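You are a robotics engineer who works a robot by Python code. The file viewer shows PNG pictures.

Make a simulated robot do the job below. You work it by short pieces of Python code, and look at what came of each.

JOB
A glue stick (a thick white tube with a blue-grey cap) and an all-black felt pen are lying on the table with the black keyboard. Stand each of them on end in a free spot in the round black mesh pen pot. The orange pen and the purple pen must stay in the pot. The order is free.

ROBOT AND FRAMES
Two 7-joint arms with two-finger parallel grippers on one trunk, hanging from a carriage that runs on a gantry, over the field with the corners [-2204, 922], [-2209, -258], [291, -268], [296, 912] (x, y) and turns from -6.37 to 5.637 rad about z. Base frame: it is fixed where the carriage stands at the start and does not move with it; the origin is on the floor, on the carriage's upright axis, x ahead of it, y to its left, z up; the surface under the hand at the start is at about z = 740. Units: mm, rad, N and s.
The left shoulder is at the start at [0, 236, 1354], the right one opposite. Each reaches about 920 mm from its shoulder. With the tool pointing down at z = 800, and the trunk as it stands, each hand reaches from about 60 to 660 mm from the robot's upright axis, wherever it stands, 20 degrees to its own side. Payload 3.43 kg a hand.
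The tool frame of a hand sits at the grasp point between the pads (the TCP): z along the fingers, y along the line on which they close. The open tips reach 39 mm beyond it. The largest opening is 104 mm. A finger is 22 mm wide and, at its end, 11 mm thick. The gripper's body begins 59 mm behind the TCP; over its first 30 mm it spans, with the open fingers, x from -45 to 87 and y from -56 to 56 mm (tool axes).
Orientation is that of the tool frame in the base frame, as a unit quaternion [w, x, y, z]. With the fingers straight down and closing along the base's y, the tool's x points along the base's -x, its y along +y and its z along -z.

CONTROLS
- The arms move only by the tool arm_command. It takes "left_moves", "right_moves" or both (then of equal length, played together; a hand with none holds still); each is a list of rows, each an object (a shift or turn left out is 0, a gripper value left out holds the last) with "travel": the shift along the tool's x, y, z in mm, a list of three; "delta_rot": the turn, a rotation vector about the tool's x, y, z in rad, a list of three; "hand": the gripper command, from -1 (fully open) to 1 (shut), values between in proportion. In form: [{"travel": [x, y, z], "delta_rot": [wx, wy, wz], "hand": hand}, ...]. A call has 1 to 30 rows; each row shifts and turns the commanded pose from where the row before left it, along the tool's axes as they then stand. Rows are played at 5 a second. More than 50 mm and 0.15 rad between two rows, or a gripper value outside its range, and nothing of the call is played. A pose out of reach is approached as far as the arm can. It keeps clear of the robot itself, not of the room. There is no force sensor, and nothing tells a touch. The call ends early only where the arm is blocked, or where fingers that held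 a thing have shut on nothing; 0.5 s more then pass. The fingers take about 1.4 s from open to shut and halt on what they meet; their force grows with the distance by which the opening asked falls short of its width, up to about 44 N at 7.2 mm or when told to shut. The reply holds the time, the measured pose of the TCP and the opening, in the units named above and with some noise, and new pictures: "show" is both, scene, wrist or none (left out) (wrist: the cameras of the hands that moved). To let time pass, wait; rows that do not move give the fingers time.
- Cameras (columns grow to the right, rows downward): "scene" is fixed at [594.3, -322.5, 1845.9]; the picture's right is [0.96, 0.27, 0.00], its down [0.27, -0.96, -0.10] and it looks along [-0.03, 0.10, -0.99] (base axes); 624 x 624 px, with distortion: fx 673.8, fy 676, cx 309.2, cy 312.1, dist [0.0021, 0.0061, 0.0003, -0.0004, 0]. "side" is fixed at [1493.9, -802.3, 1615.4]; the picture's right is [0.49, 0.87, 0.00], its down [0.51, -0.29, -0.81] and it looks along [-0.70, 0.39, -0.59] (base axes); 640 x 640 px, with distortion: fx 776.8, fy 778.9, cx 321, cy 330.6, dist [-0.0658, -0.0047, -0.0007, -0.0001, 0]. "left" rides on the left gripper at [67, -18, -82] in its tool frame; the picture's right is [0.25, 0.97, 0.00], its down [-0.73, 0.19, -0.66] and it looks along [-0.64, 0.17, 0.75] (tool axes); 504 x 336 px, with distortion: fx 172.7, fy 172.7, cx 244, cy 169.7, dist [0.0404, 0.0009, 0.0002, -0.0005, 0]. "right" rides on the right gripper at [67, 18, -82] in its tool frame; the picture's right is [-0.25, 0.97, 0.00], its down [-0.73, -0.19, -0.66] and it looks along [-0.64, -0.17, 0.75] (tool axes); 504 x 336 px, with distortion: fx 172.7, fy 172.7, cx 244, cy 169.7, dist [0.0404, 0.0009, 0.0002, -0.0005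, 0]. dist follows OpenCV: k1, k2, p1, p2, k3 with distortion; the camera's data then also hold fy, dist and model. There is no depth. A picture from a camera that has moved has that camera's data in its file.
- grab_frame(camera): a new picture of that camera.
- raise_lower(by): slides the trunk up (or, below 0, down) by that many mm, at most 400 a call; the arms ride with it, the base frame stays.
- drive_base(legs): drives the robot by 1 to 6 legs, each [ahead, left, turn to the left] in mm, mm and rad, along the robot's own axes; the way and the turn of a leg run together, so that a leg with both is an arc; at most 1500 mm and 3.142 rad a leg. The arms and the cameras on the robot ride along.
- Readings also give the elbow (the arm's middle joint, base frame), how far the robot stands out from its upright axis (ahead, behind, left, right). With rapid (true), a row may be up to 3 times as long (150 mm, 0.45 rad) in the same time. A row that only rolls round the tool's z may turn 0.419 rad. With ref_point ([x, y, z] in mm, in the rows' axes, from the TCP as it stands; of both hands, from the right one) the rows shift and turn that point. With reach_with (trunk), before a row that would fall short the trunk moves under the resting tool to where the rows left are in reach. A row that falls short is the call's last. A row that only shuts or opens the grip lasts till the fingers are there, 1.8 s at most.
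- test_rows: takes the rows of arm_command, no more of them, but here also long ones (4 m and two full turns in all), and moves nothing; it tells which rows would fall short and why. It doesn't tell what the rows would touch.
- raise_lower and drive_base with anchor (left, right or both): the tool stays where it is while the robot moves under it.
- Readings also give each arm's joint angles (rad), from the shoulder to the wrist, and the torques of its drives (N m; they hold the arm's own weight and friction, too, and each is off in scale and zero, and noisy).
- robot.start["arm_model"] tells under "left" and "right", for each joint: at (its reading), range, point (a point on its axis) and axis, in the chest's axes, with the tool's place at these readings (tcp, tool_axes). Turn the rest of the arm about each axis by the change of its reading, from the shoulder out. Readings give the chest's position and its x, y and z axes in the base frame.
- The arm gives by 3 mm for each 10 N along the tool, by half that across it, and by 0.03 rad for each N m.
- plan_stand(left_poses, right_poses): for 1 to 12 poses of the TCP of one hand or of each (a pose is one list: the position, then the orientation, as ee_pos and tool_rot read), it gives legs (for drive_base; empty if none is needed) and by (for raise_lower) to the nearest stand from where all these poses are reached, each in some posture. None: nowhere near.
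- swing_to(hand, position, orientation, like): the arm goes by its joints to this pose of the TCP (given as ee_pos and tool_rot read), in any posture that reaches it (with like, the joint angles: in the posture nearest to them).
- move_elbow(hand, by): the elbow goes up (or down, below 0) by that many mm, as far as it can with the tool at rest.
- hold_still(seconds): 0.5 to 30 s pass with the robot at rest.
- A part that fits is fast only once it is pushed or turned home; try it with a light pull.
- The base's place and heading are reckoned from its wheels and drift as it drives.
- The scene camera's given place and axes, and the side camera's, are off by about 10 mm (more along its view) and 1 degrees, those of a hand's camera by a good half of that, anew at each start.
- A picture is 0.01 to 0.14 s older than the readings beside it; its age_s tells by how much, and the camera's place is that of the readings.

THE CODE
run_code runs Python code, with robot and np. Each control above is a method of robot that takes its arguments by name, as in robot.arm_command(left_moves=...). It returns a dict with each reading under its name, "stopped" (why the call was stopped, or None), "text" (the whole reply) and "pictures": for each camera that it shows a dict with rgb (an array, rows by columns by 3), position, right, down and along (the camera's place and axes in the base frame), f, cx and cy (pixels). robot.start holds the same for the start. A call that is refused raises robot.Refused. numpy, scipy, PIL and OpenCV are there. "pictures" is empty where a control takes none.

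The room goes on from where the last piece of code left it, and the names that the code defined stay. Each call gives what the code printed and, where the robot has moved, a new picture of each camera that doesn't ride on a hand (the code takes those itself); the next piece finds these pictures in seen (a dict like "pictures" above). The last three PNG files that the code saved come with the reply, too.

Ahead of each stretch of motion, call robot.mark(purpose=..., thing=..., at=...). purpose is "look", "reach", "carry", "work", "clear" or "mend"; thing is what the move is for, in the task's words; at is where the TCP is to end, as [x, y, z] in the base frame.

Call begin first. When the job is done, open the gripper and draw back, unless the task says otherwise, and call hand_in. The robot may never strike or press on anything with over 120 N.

Request:
begin()

```text
The code runs in /workdir/runs/start0.
time_s: 0.0
left_ee_pos: [475.0, -42.3, 1143.2]
left_tool_rot: [0.0, -0.001, 1.0, 0.0]
left_finger_gap: 104.2
left_joint angles: [-0.529, 0.215, 1.236, 0.609, 1.847, 2.861, 2.375]
left_joint torques: [0.36, 20.79, 18.3, 10.36, -0.01, 0.09, 0.15]
left_elbow: [175.3, 135.6, 1215.5]
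right_ee_pos: [332.7, -341.8, 1091.0]
right_tool_rot: [0.0, 0.0, 1.0, 0.0]
right_finger_gap: 103.9
right_joint angles: [0.309, -0.965, 1.648, 1.379, 1.847, 2.861, 1.538]
right_joint torques: [-0.18, 6.34, 19.43, 9.94, 0.09, -0.17, 0.0]
right_elbow: [-1.1, -235.0, 1160.3]
trunk travel left (down, up): [-368.0, 272.0]
robot x, y, heading: [-0.6, -0.9, -0.002]
stands out: [538.0, 212.0, 333.0, 408.0]
chest position: [-0.1, 0.2, 1354.2]
chest axes: [[1.0, 0.0, 0.0], [0.0, 1.0, 0.0], [0.0, 0.0, 1.0]]
at 0 s; pictures: scene, side
```

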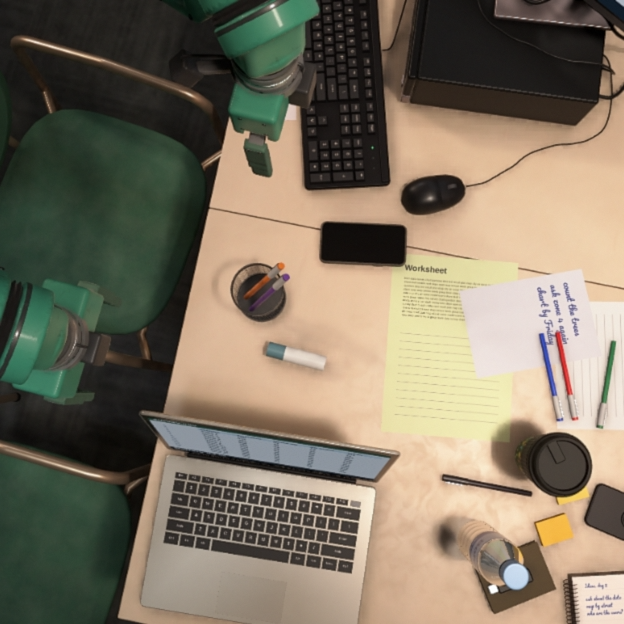

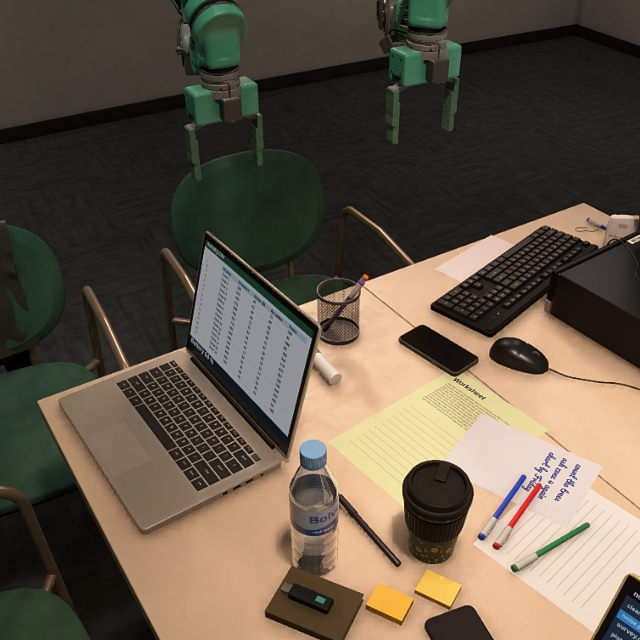

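```python
import cv2
from PIL import Image
print(robot.start.keys())
print(robot.start['text'])
print(robot.start['arm_model'])
P=robot.start['pictures']
for k,v in P.items():
    print(k,{a:(b if a!='rgb' else b.shape) for a,b in v.items()})
def crop(img,x0,y0,x1,y1,s,name):
    im=Image.fromarray(img[y0:y1,x0:x1]).resize(((x1-x0)*s,(y1-y0)*s),Image.BICUBIC)
    im.save(name)
crop(P['scene']['rgb'],210,240,350,390,7,'a.png')
crop(P['side']['rgb'],280,255,400,400,7,'b.png')
crop(P['scene']['rgb'],410,400,624,624,5,'c.png')
```

```text
dict_keys(['stopped', 'text', 'time_s', 'left_ee_pos', 'left_tool_rot', 'left_finger_gap', 'left_joint angles', 'left_joint torques', 'left_elbow', 'right_ee_pos', 'right_tool_rot', 'right_finger_gap', 'right_joint angles', 'right_joint torques', 'right_elbow', 'trunk travel left (down, up)', 'robot x, y, heading', 'stands out', 'chest position', 'chest axes', 'pictures', 'arm_model'])
time_s: 0.0
left_ee_pos: [475.0, -42.3, 1143.2]
left_tool_rot: [0.0, -0.001, 1.0, 0.0]
left_finger_gap: 104.2
left_joint angles: [-0.529, 0.215, 1.236, 0.609, 1.847, 2.861, 2.375]
left_joint torques: [0.36, 20.79, 18.3, 10.36, -0.01, 0.09, 0.15]
left_elbow: [175.3, 135.6, 1215.5]
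right_ee_pos: [332.7, -341.8, 1091.0]
right_tool_rot: [0.0, 0.0, 1.0, 0.0]
right_finger_gap: 103.9
right_joint angles: [0.309, -0.965, 1.648, 1.379, 1.847, 2.861, 1.538]
right_joint torques: [-0.18, 6.34, 19.43, 9.94, 0.09, -0.17, 0.0]
right_elbow: [-1.1, -235.0, 1160.3]
trunk travel left (down, up): [-368.0, 272.0]
robot x, y, heading: [-0.6, -0.9, -0.002]
stands out: [538.0, 212.0, 333.0, 408.0]
chest position: [-0.1, 0.2, 1354.2]
chest axes: [[1.0, 0.0, 0.0], [0.0, 1.0, 0.0], [0.0, 0.0, 1.0]]
{'left': {'at': [-0.52901, 0.21537, 1.23604, 0.60895, 1.84708, 2.8599, 2.37609], 'range': [[-1.8675, 1.8675], [-1.15192, 2.16421], [-0.45379, 1.65806], [0.03491, 2.56563], [-2.86234, 2.86234], [-2.86234, 2.86234], [-3.00197, 3.00197]], 'point': [[0.0, 235.9, 102.8], [0.0, 235.9, 0.0], [29.8, 218.5, -157.9], [172.3, 135.2, -140.0], [279.4, 72.6, -116.4], [474.5, -41.5, 4.0], [474.5, -41.5, -66.0]], 'axis': [[0.0, 0.0, 1.0], [-0.5047, -0.8633, 0.0], [-0.5047, -0.8633, 0.0], [-0.5047, -0.8633, 0.0], [-0.7619, 0.4454, -0.4702], [-0.6001, 0.6244, 0.5001], [0.0, 0.0001, 1.0]], 'slides': [False, False, False, False, False, False, False], 'tcp': [474.5, -41.5, -210.5], 'tool_axes': [[-1.0, 0.0, 0.0], [0.0, 1.0, -0.0001], [0.0, -0.0001, -1.0]]}, 'right': {'at': [0.30945, -0.96534, 1.64742, 1.37829, 1.84708, 2.86007, 1.53764], 'range': [[-1.8675, 1.8675], [-1.15192, 2.16421], [-0.45379, 1.65806], [0.03491, 2.56563], [-2.86234, 2.86234], [-2.86234, 2.86234], [-3.00197, 3.00197]], 'point': [[0.0, -235.9, 102.8], [0.0, -235.9, 0.0], [-126.6, -195.4, -92.0], [-1.8, -235.3, -193.9], [116.3, -273.1, -170.3], [331.6, -341.9, -49.9], [331.6, -341.9, -119.9]], 'axis': [[0.0, 0.0, -1.0], [-0.3045, -0.9525, 0.0], [-0.3045, -0.9525, 0.0], [-0.3045, -0.9525, 0.0], [0.8406, -0.2688, 0.4702], [0.8655, -0.0288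, -0.5001], [0.0001, 0.0, -1.0]], 'slides': [False, False, False, False, False, False, False], 'tcp': [331.6, -341.9, -264.4], 'tool_axes': [[-1.0, 0.0001, -0.0001], [0.0001, 1.0, 0.0001], [0.0001, 0.0, -1.0]]}}
scene {'position': array([ 594.3, -322.5, 1845.9]), 'right': array([0.9633, 0.2685, 0.    ]), 'down': array([ 0.2671, -0.9581, -0.1037]), 'along': array([-0.0278,  0.0999, -0.9946]), 'f': 673.8, 'cx': 309.2, 'cy': 312.1, 'fy': 676.0, 'dist': array([ 0.0021,  0.0061,  0.0003, -0.0004,  0.    ]), 'model': 'radial', 'age_s': 0.122, 'rgb': (624, 624, 3)}
right {'position': array([ 264.2, -324.7, 1172.2]), 'right': array([2.526e-01, 9.676e-01, 3.000e-04]), 'down': array([ 0.7297, -0.1907,  0.6566]), 'along': array([ 0.6354, -0.1656, -0.7542]), 'f': 172.7, 'cx': 244.0, 'cy': 169.7, 'fy': 172.7, 'dist': array([ 0.0404,  0.0009,  0.0002, -0.0005,  0.    ]), 'model': 'radial', 'age_s': 0.115, 'rgb': (336, 504, 3)}
left {'position': array([ 407. ,  -59.5, 1227.4]), 'right': array([-0.2538,  0.9673, -0.0015]), 'down': array([0.7288, 0.1922, 0.6572]), 'along': array([ 0.636 ,  0.1658, -0.7537]), 'f': 172.7, 'cx': 244.0, 'cy': 169.7, 'fy': 172.7, 'dist': array([ 0.0404,  0.0009,  0.0002, -0.0005,  0.    ]), 'model': 'radial', 'age_s': 0.11, 'rgb': (336, 504, 3)}
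side {'position': array([1493.9, -802.3, 1615.4]), 'right': array([0.4886, 0.8725, 0.    ]), 'down': array([ 0.5149, -0.2883, -0.8073]), 'along': array([-0.7044,  0.3945, -0.5901]), 'f': 776.8, 'cx': 321.0, 'cy': 330.6, 'fy': 778.9, 'dist': array([-0.0658, -0.0047, -0.0007, -0.0001,  0.    ]), 'model': 'radial', 'age_s': 0.101, 'rgb': (640, 640, 3)}
at 0 s; pictures: a.png, b.png, c.png
```

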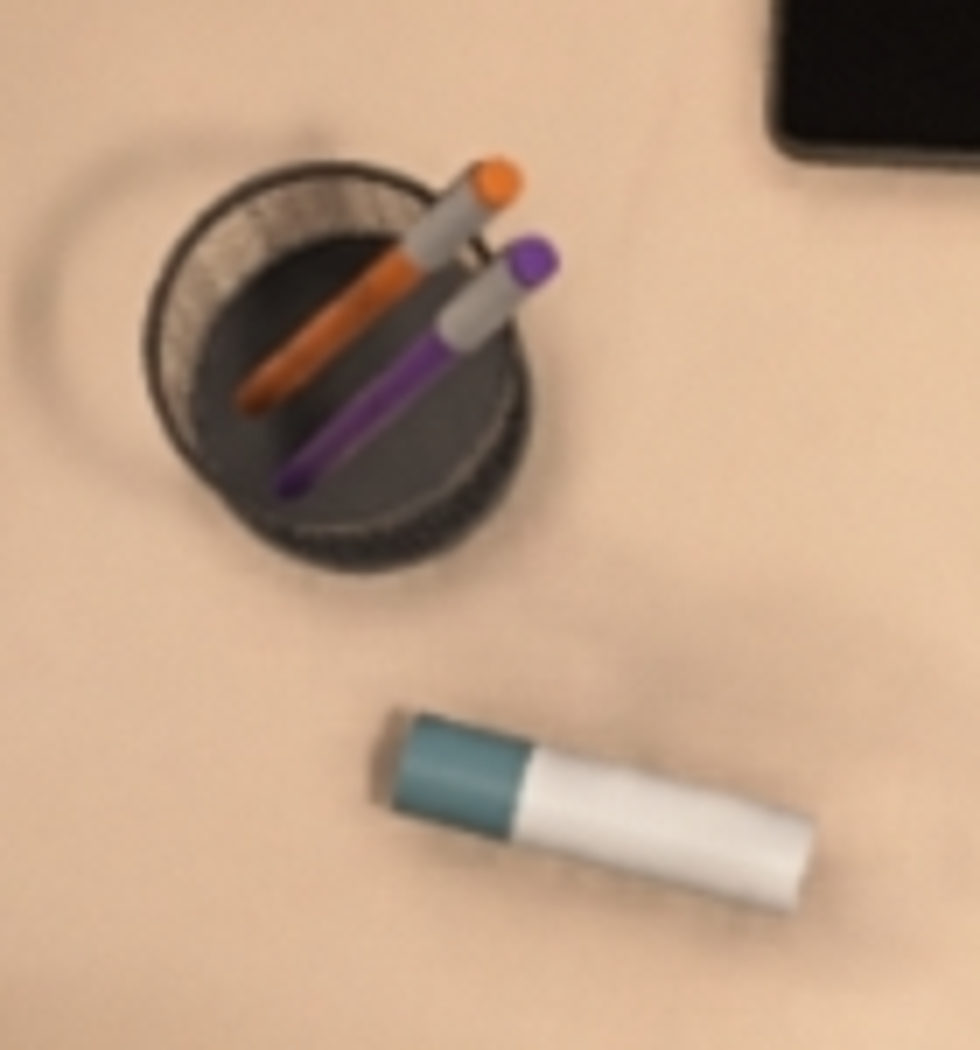

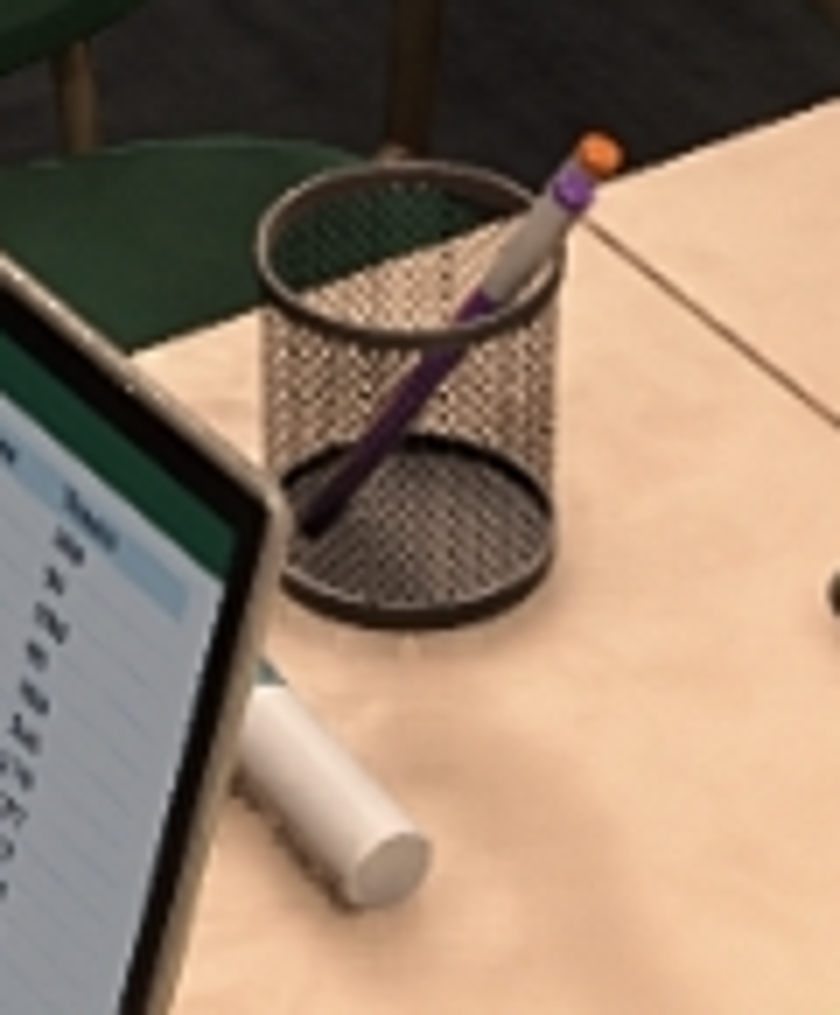

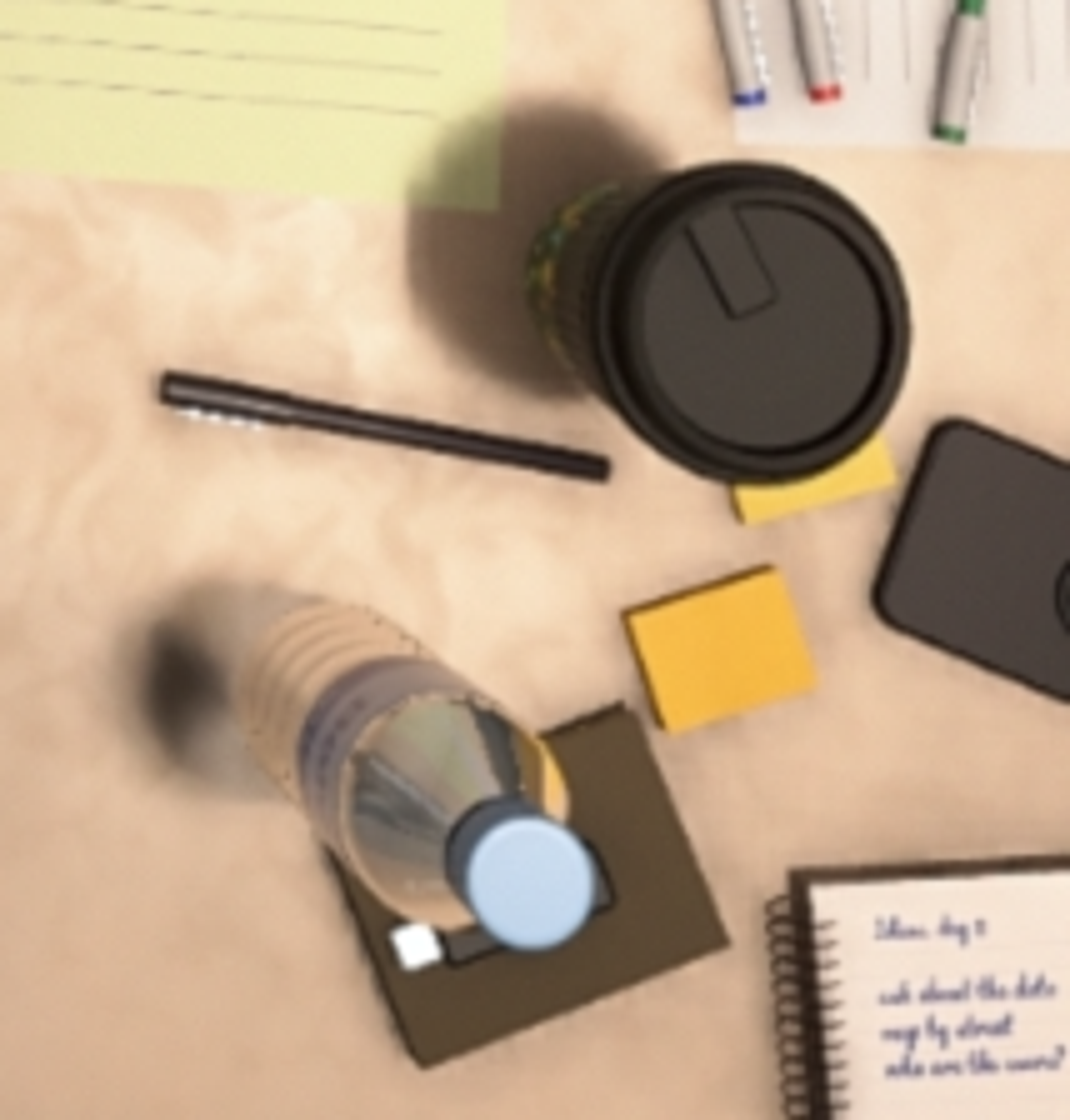

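```python
def K(c): return np.array([[c['f'],0,c['cx']],[0,c.get('fy',c['f']),c['cy']],[0,0,1.]])
def Rc(c): return np.array([c['right'],c['down'],c['along']]) # world->cam
def ray(c,u,v):
    p=cv2.undistortPoints(np.array([[[u,v]]],float),K(c),np.array(c['dist'],float))[0,0]
    d=Rc(c).T@np.array([p[0],p[1],1.]); return np.array(c['position'],float),d/np.linalg.norm(d)
def onz(c,u,v,z):
    o,d=ray(c,u,v); return o+d*(z-o[2])/d[2]
def proj(c,X):
    X=np.atleast_2d(np.array(X,float)); Y=(X-c['position'])@Rc(c).T
    return cv2.projectPoints(Y,np.zeros(3),np.zeros(3),K(c),np.array(c['dist'],float))[0][:,0]
def tri(obs):
    A=np.zeros((3,3));b=np.zeros(3);rs=[]
    for c,u,v in obs:
        o,d=ray(c,u,v);M=np.eye(3)-np.outer(d,d);A+=M;b+=M@o;rs.append((o,M))
    X=np.linalg.solve(A,b)
    return X,[round(float(np.linalg.norm(M@(X-o))),1) for o,M in rs]
np.set_printoptions(precision=3,suppress=True)
crop(P['left']['rgb'],0,0,504,336,3,'a.png')
crop(P['right']['rgb'],0,0,504,336,3,'b.png')
crop(P['side']['rgb'],260,420,500,640,5,'c.png')
```

```text
at 0 s; pictures: a.png, b.png, c.png
```

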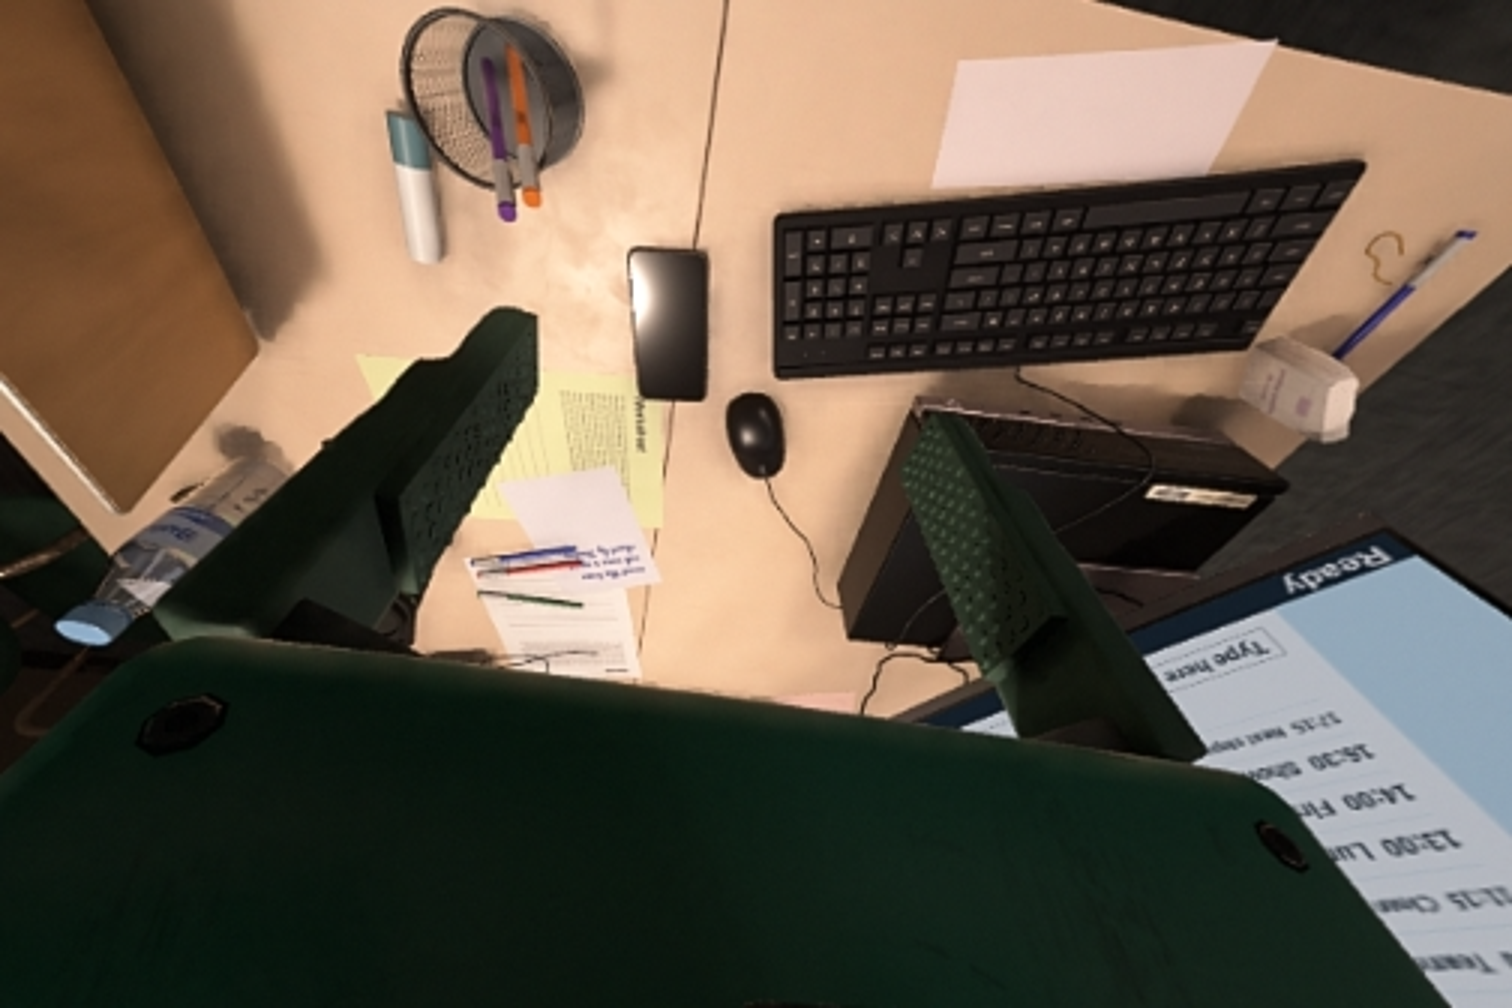

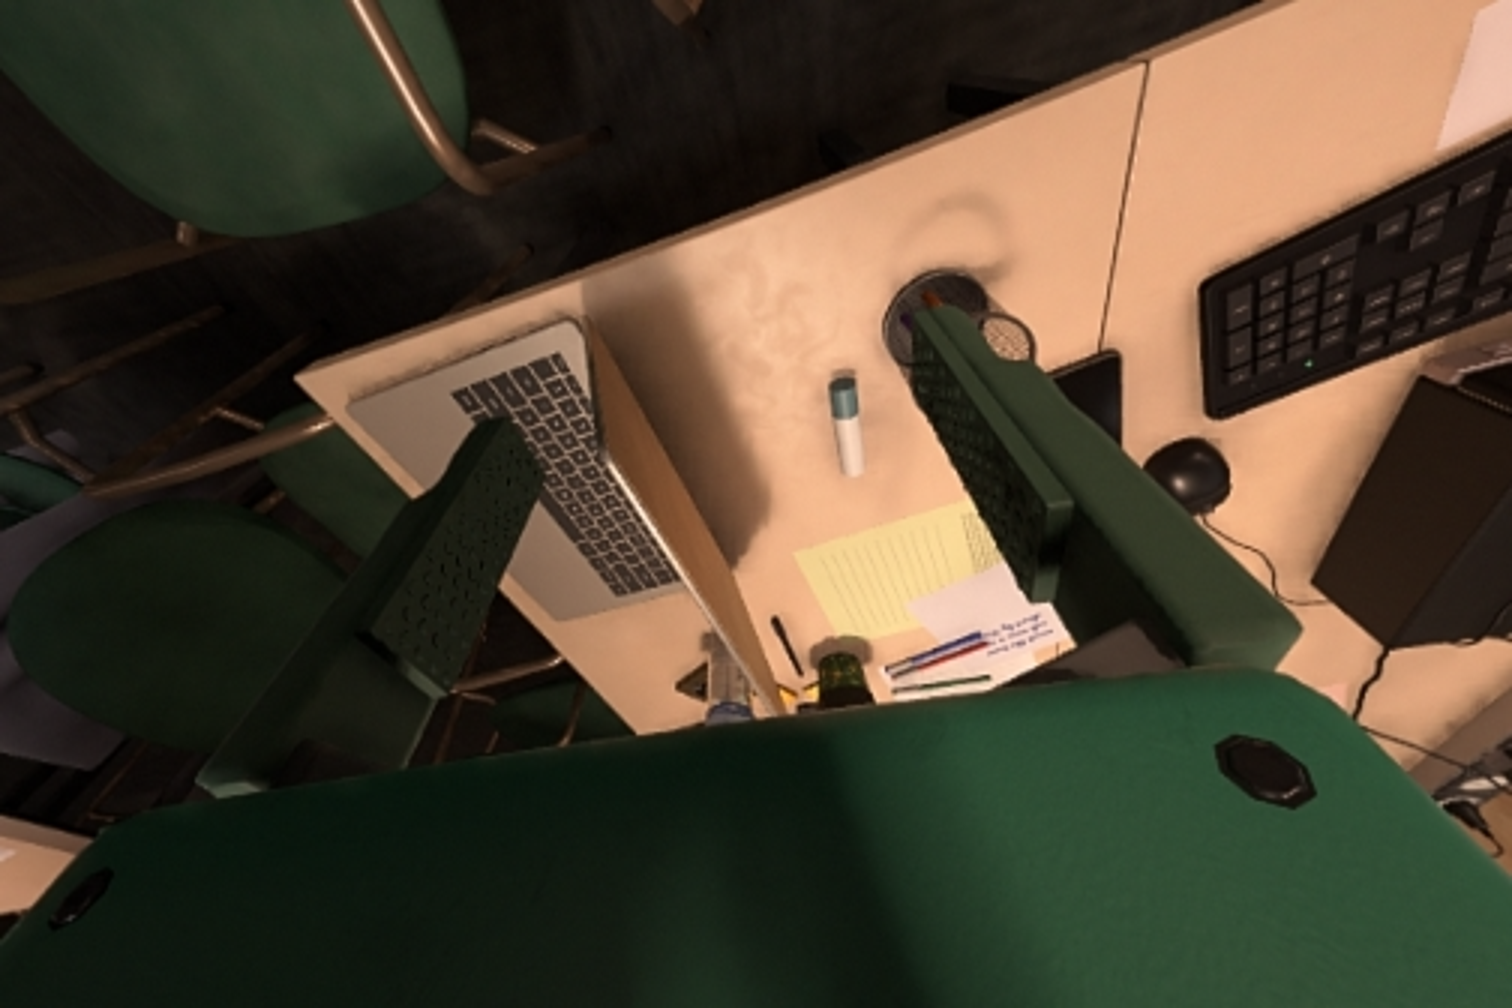

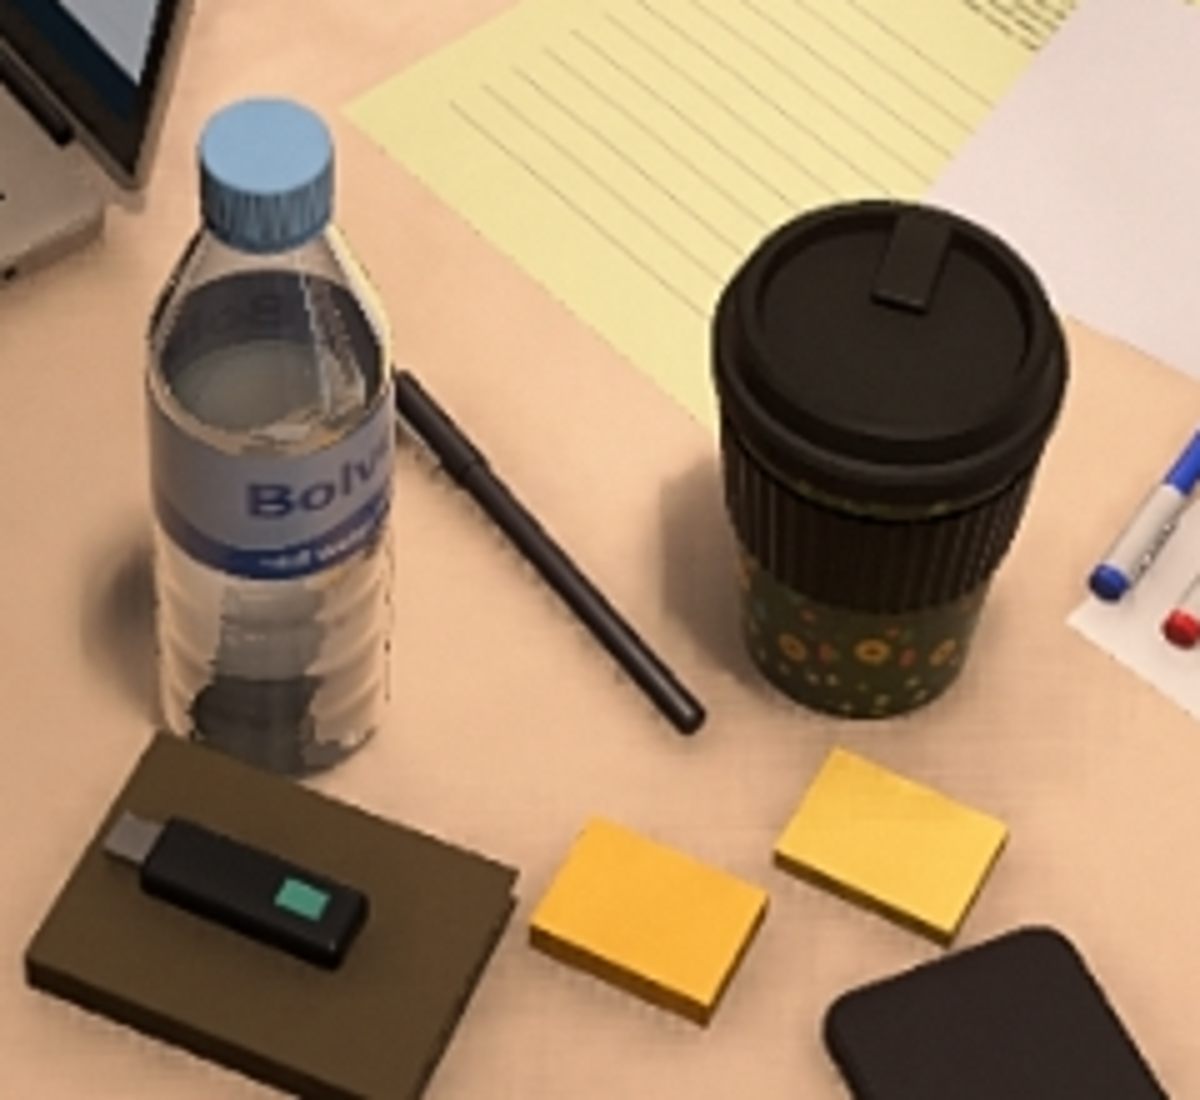

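```python
crop(P['scene']['rgb'],100,100,420,480,4,'a.png')
crop(P['side']['rgb'],160,60,480,380,4,'b.png')
crop(P['side']['rgb'],320,200,640,580,4,'c.png')
```

```text
at 0 s; pictures: a.png, b.png, c.png
```

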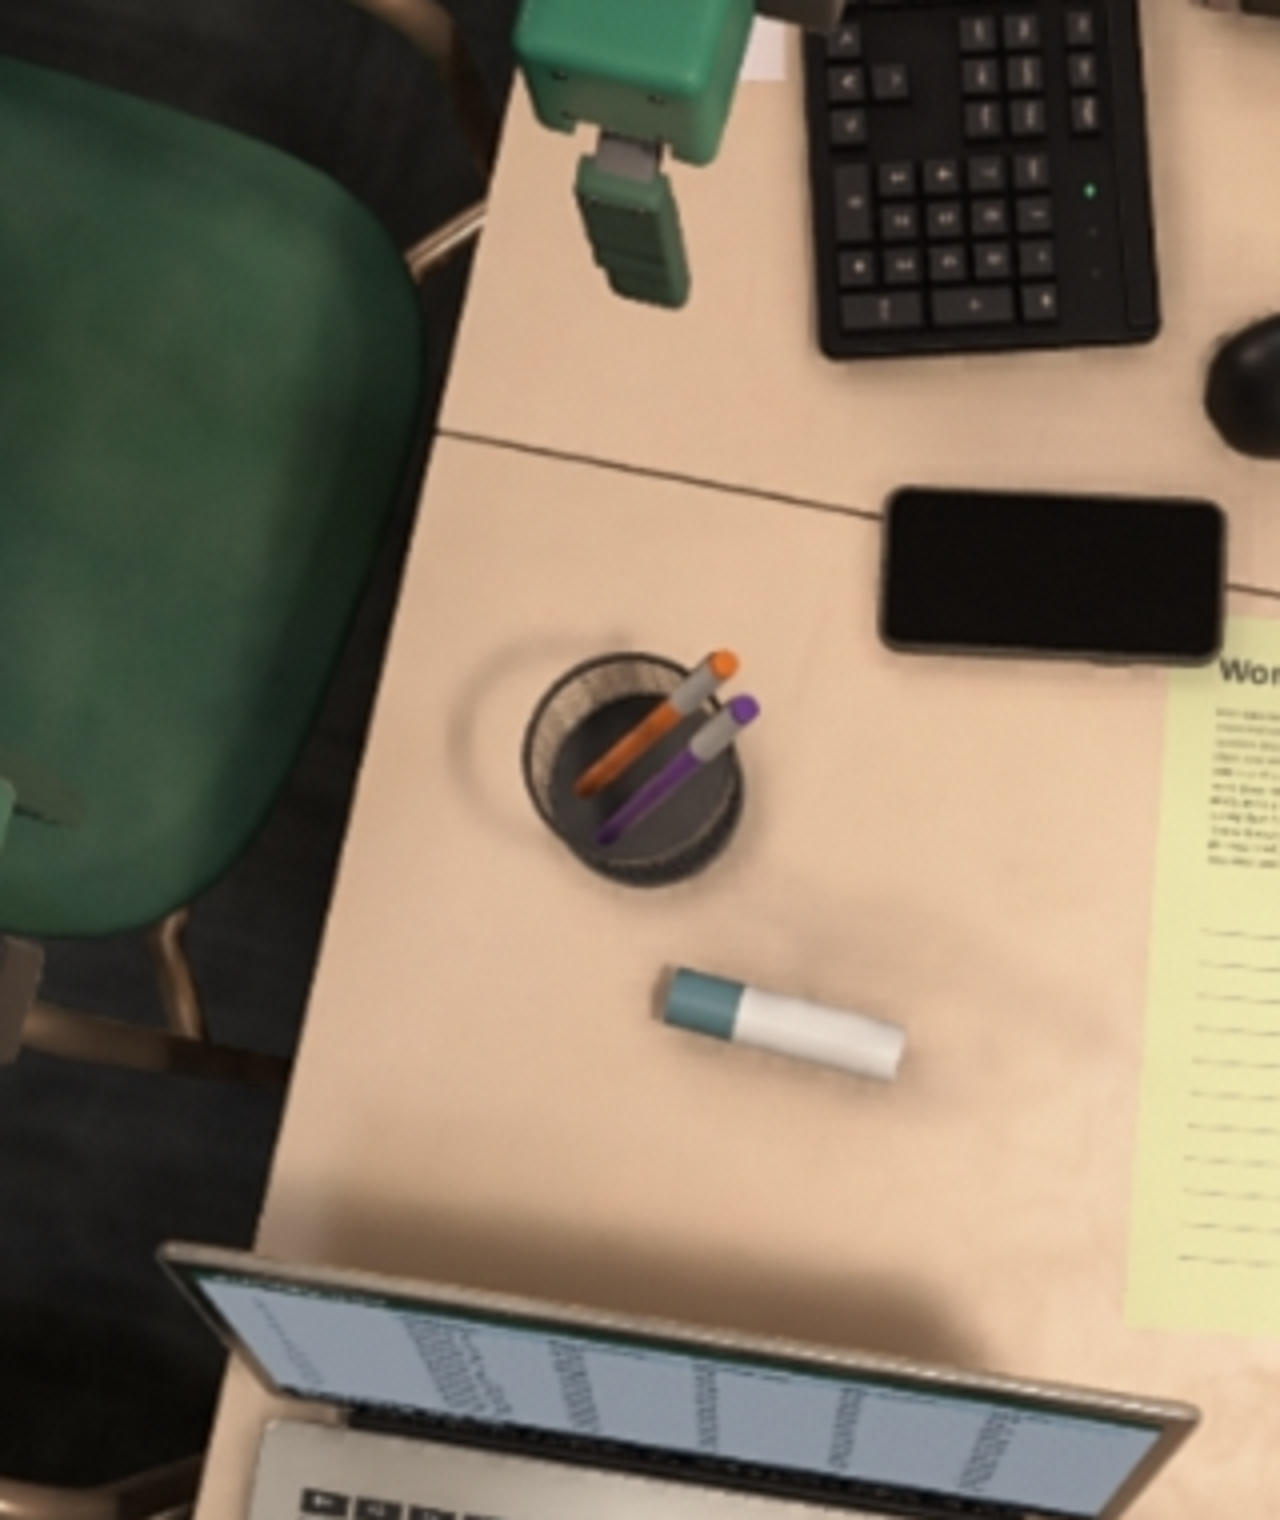

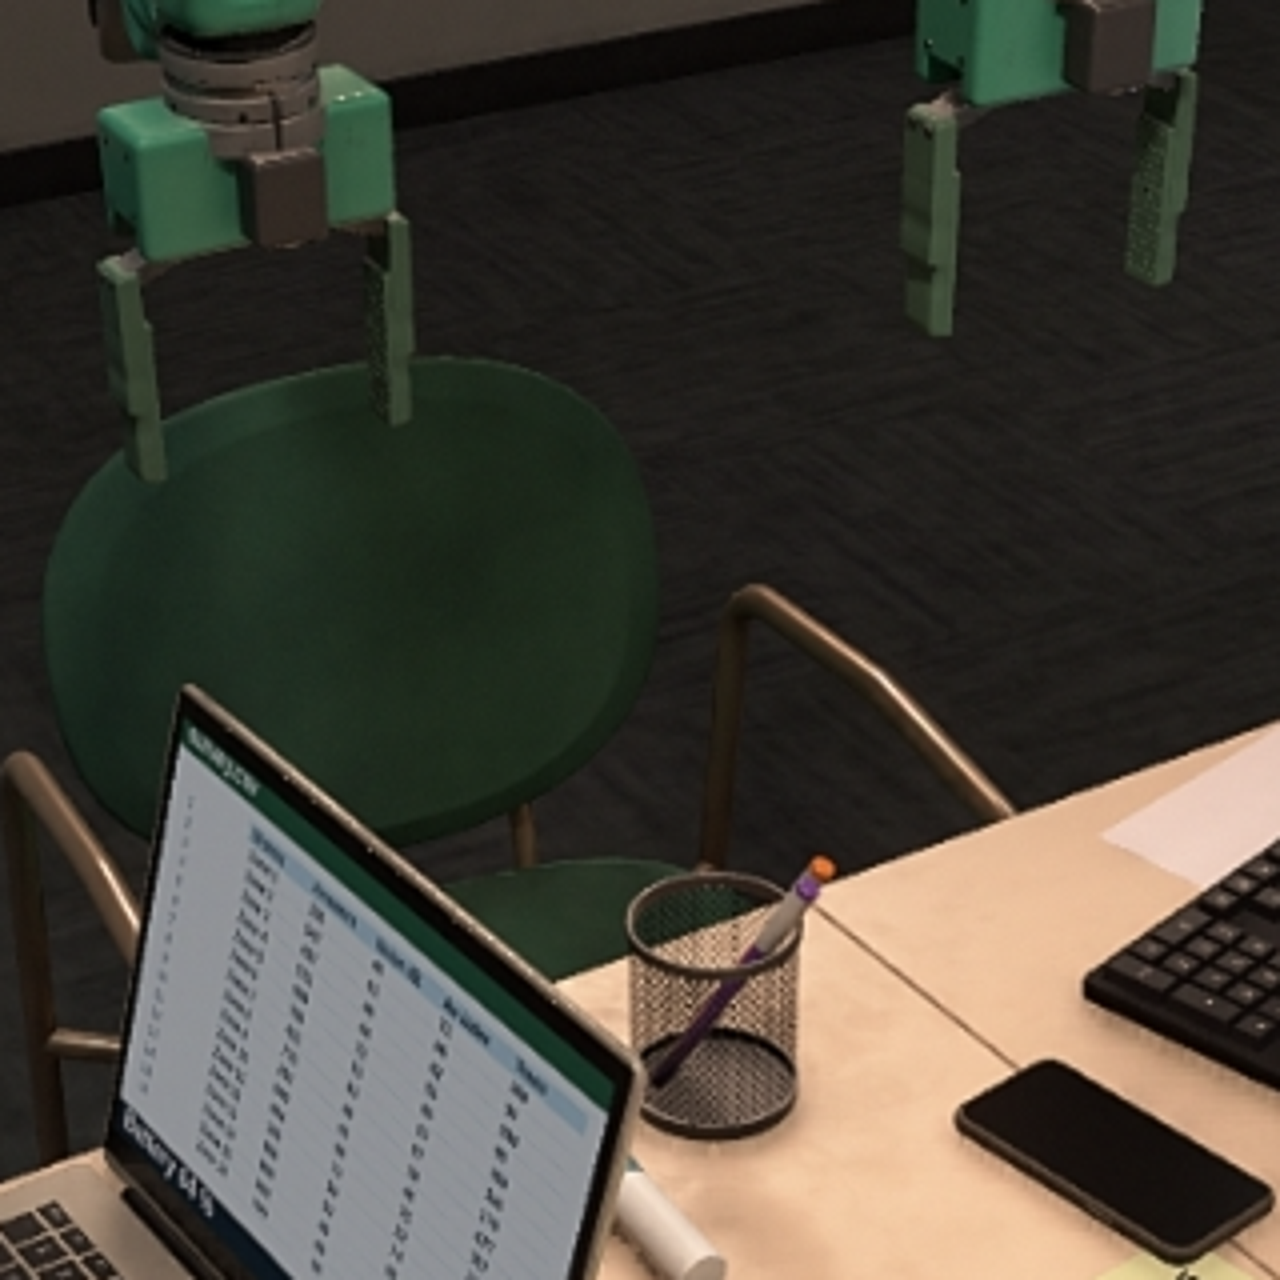

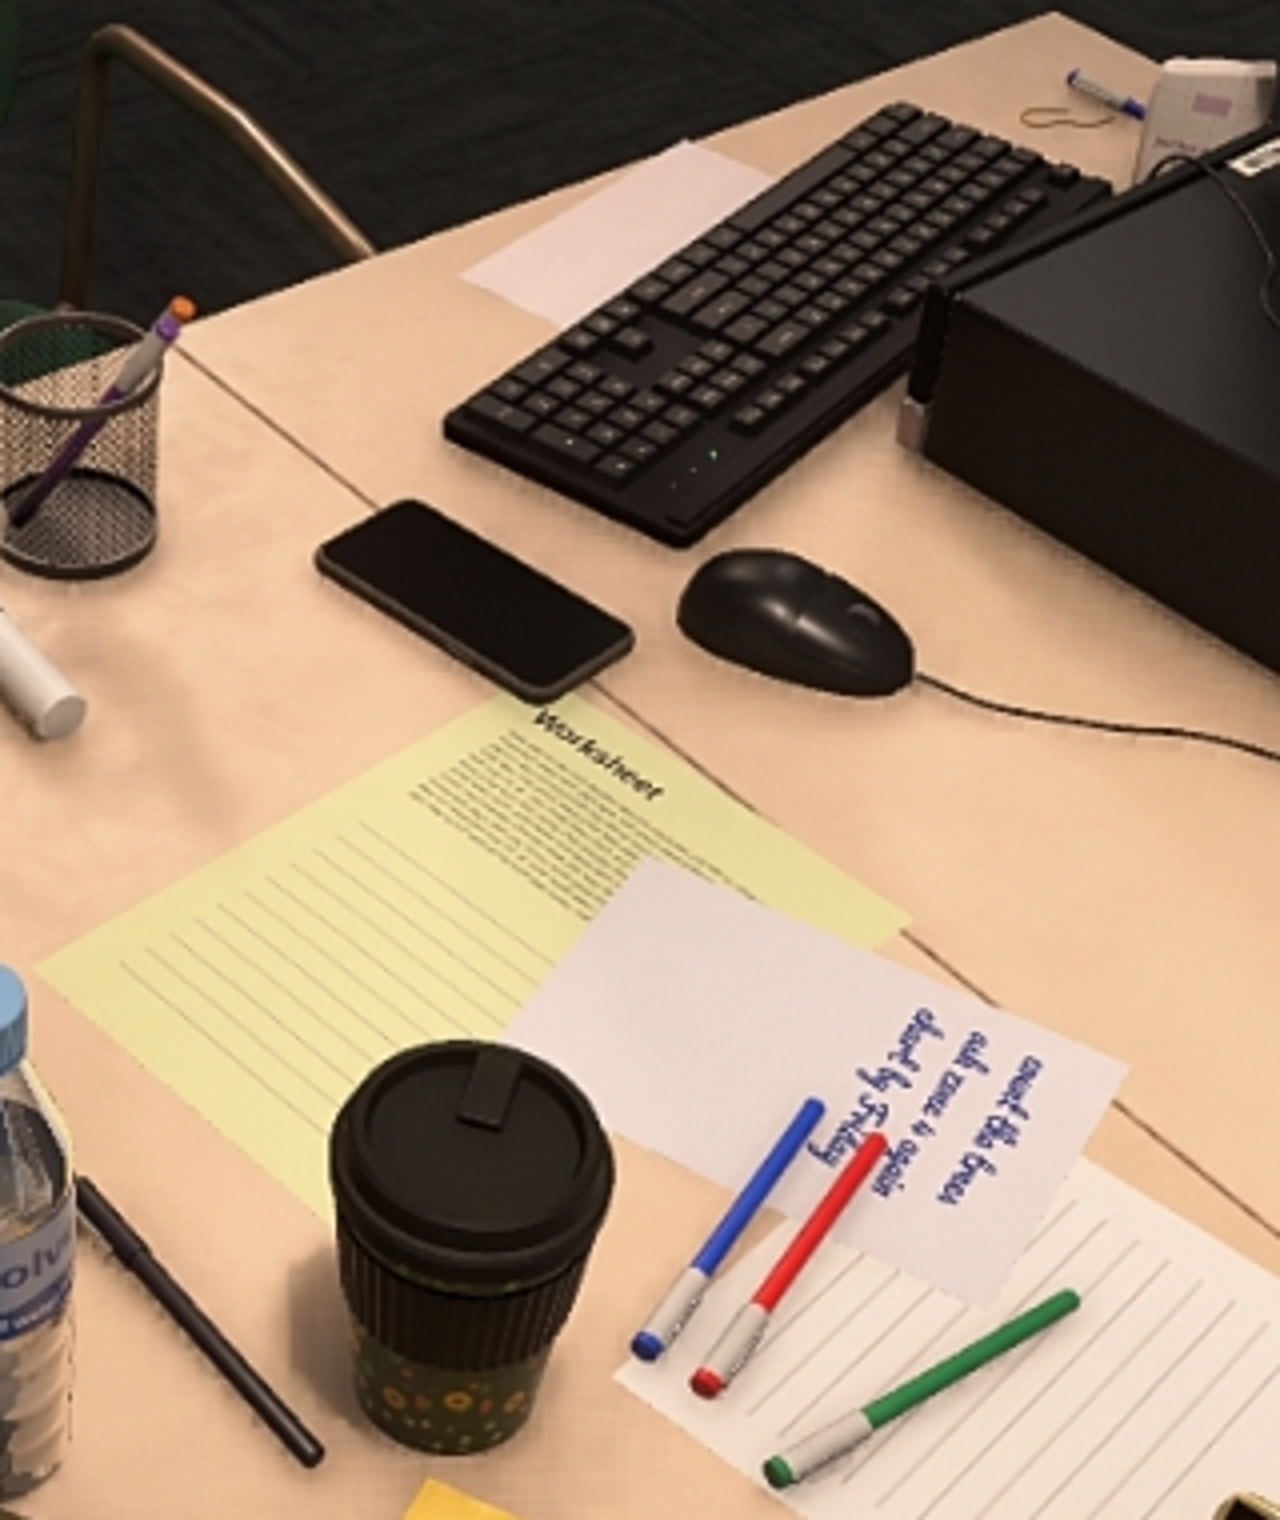

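```python
crop(P['scene']['rgb'],360,160,624,480,4,'a.png')
crop(P['side']['rgb'],20,280,340,560,4,'b.png')
crop(P['scene']['rgb'],0,260,420,624,3,'c.png')
```

```text
at 0 s; pictures: a.png, b.png, c.png
```

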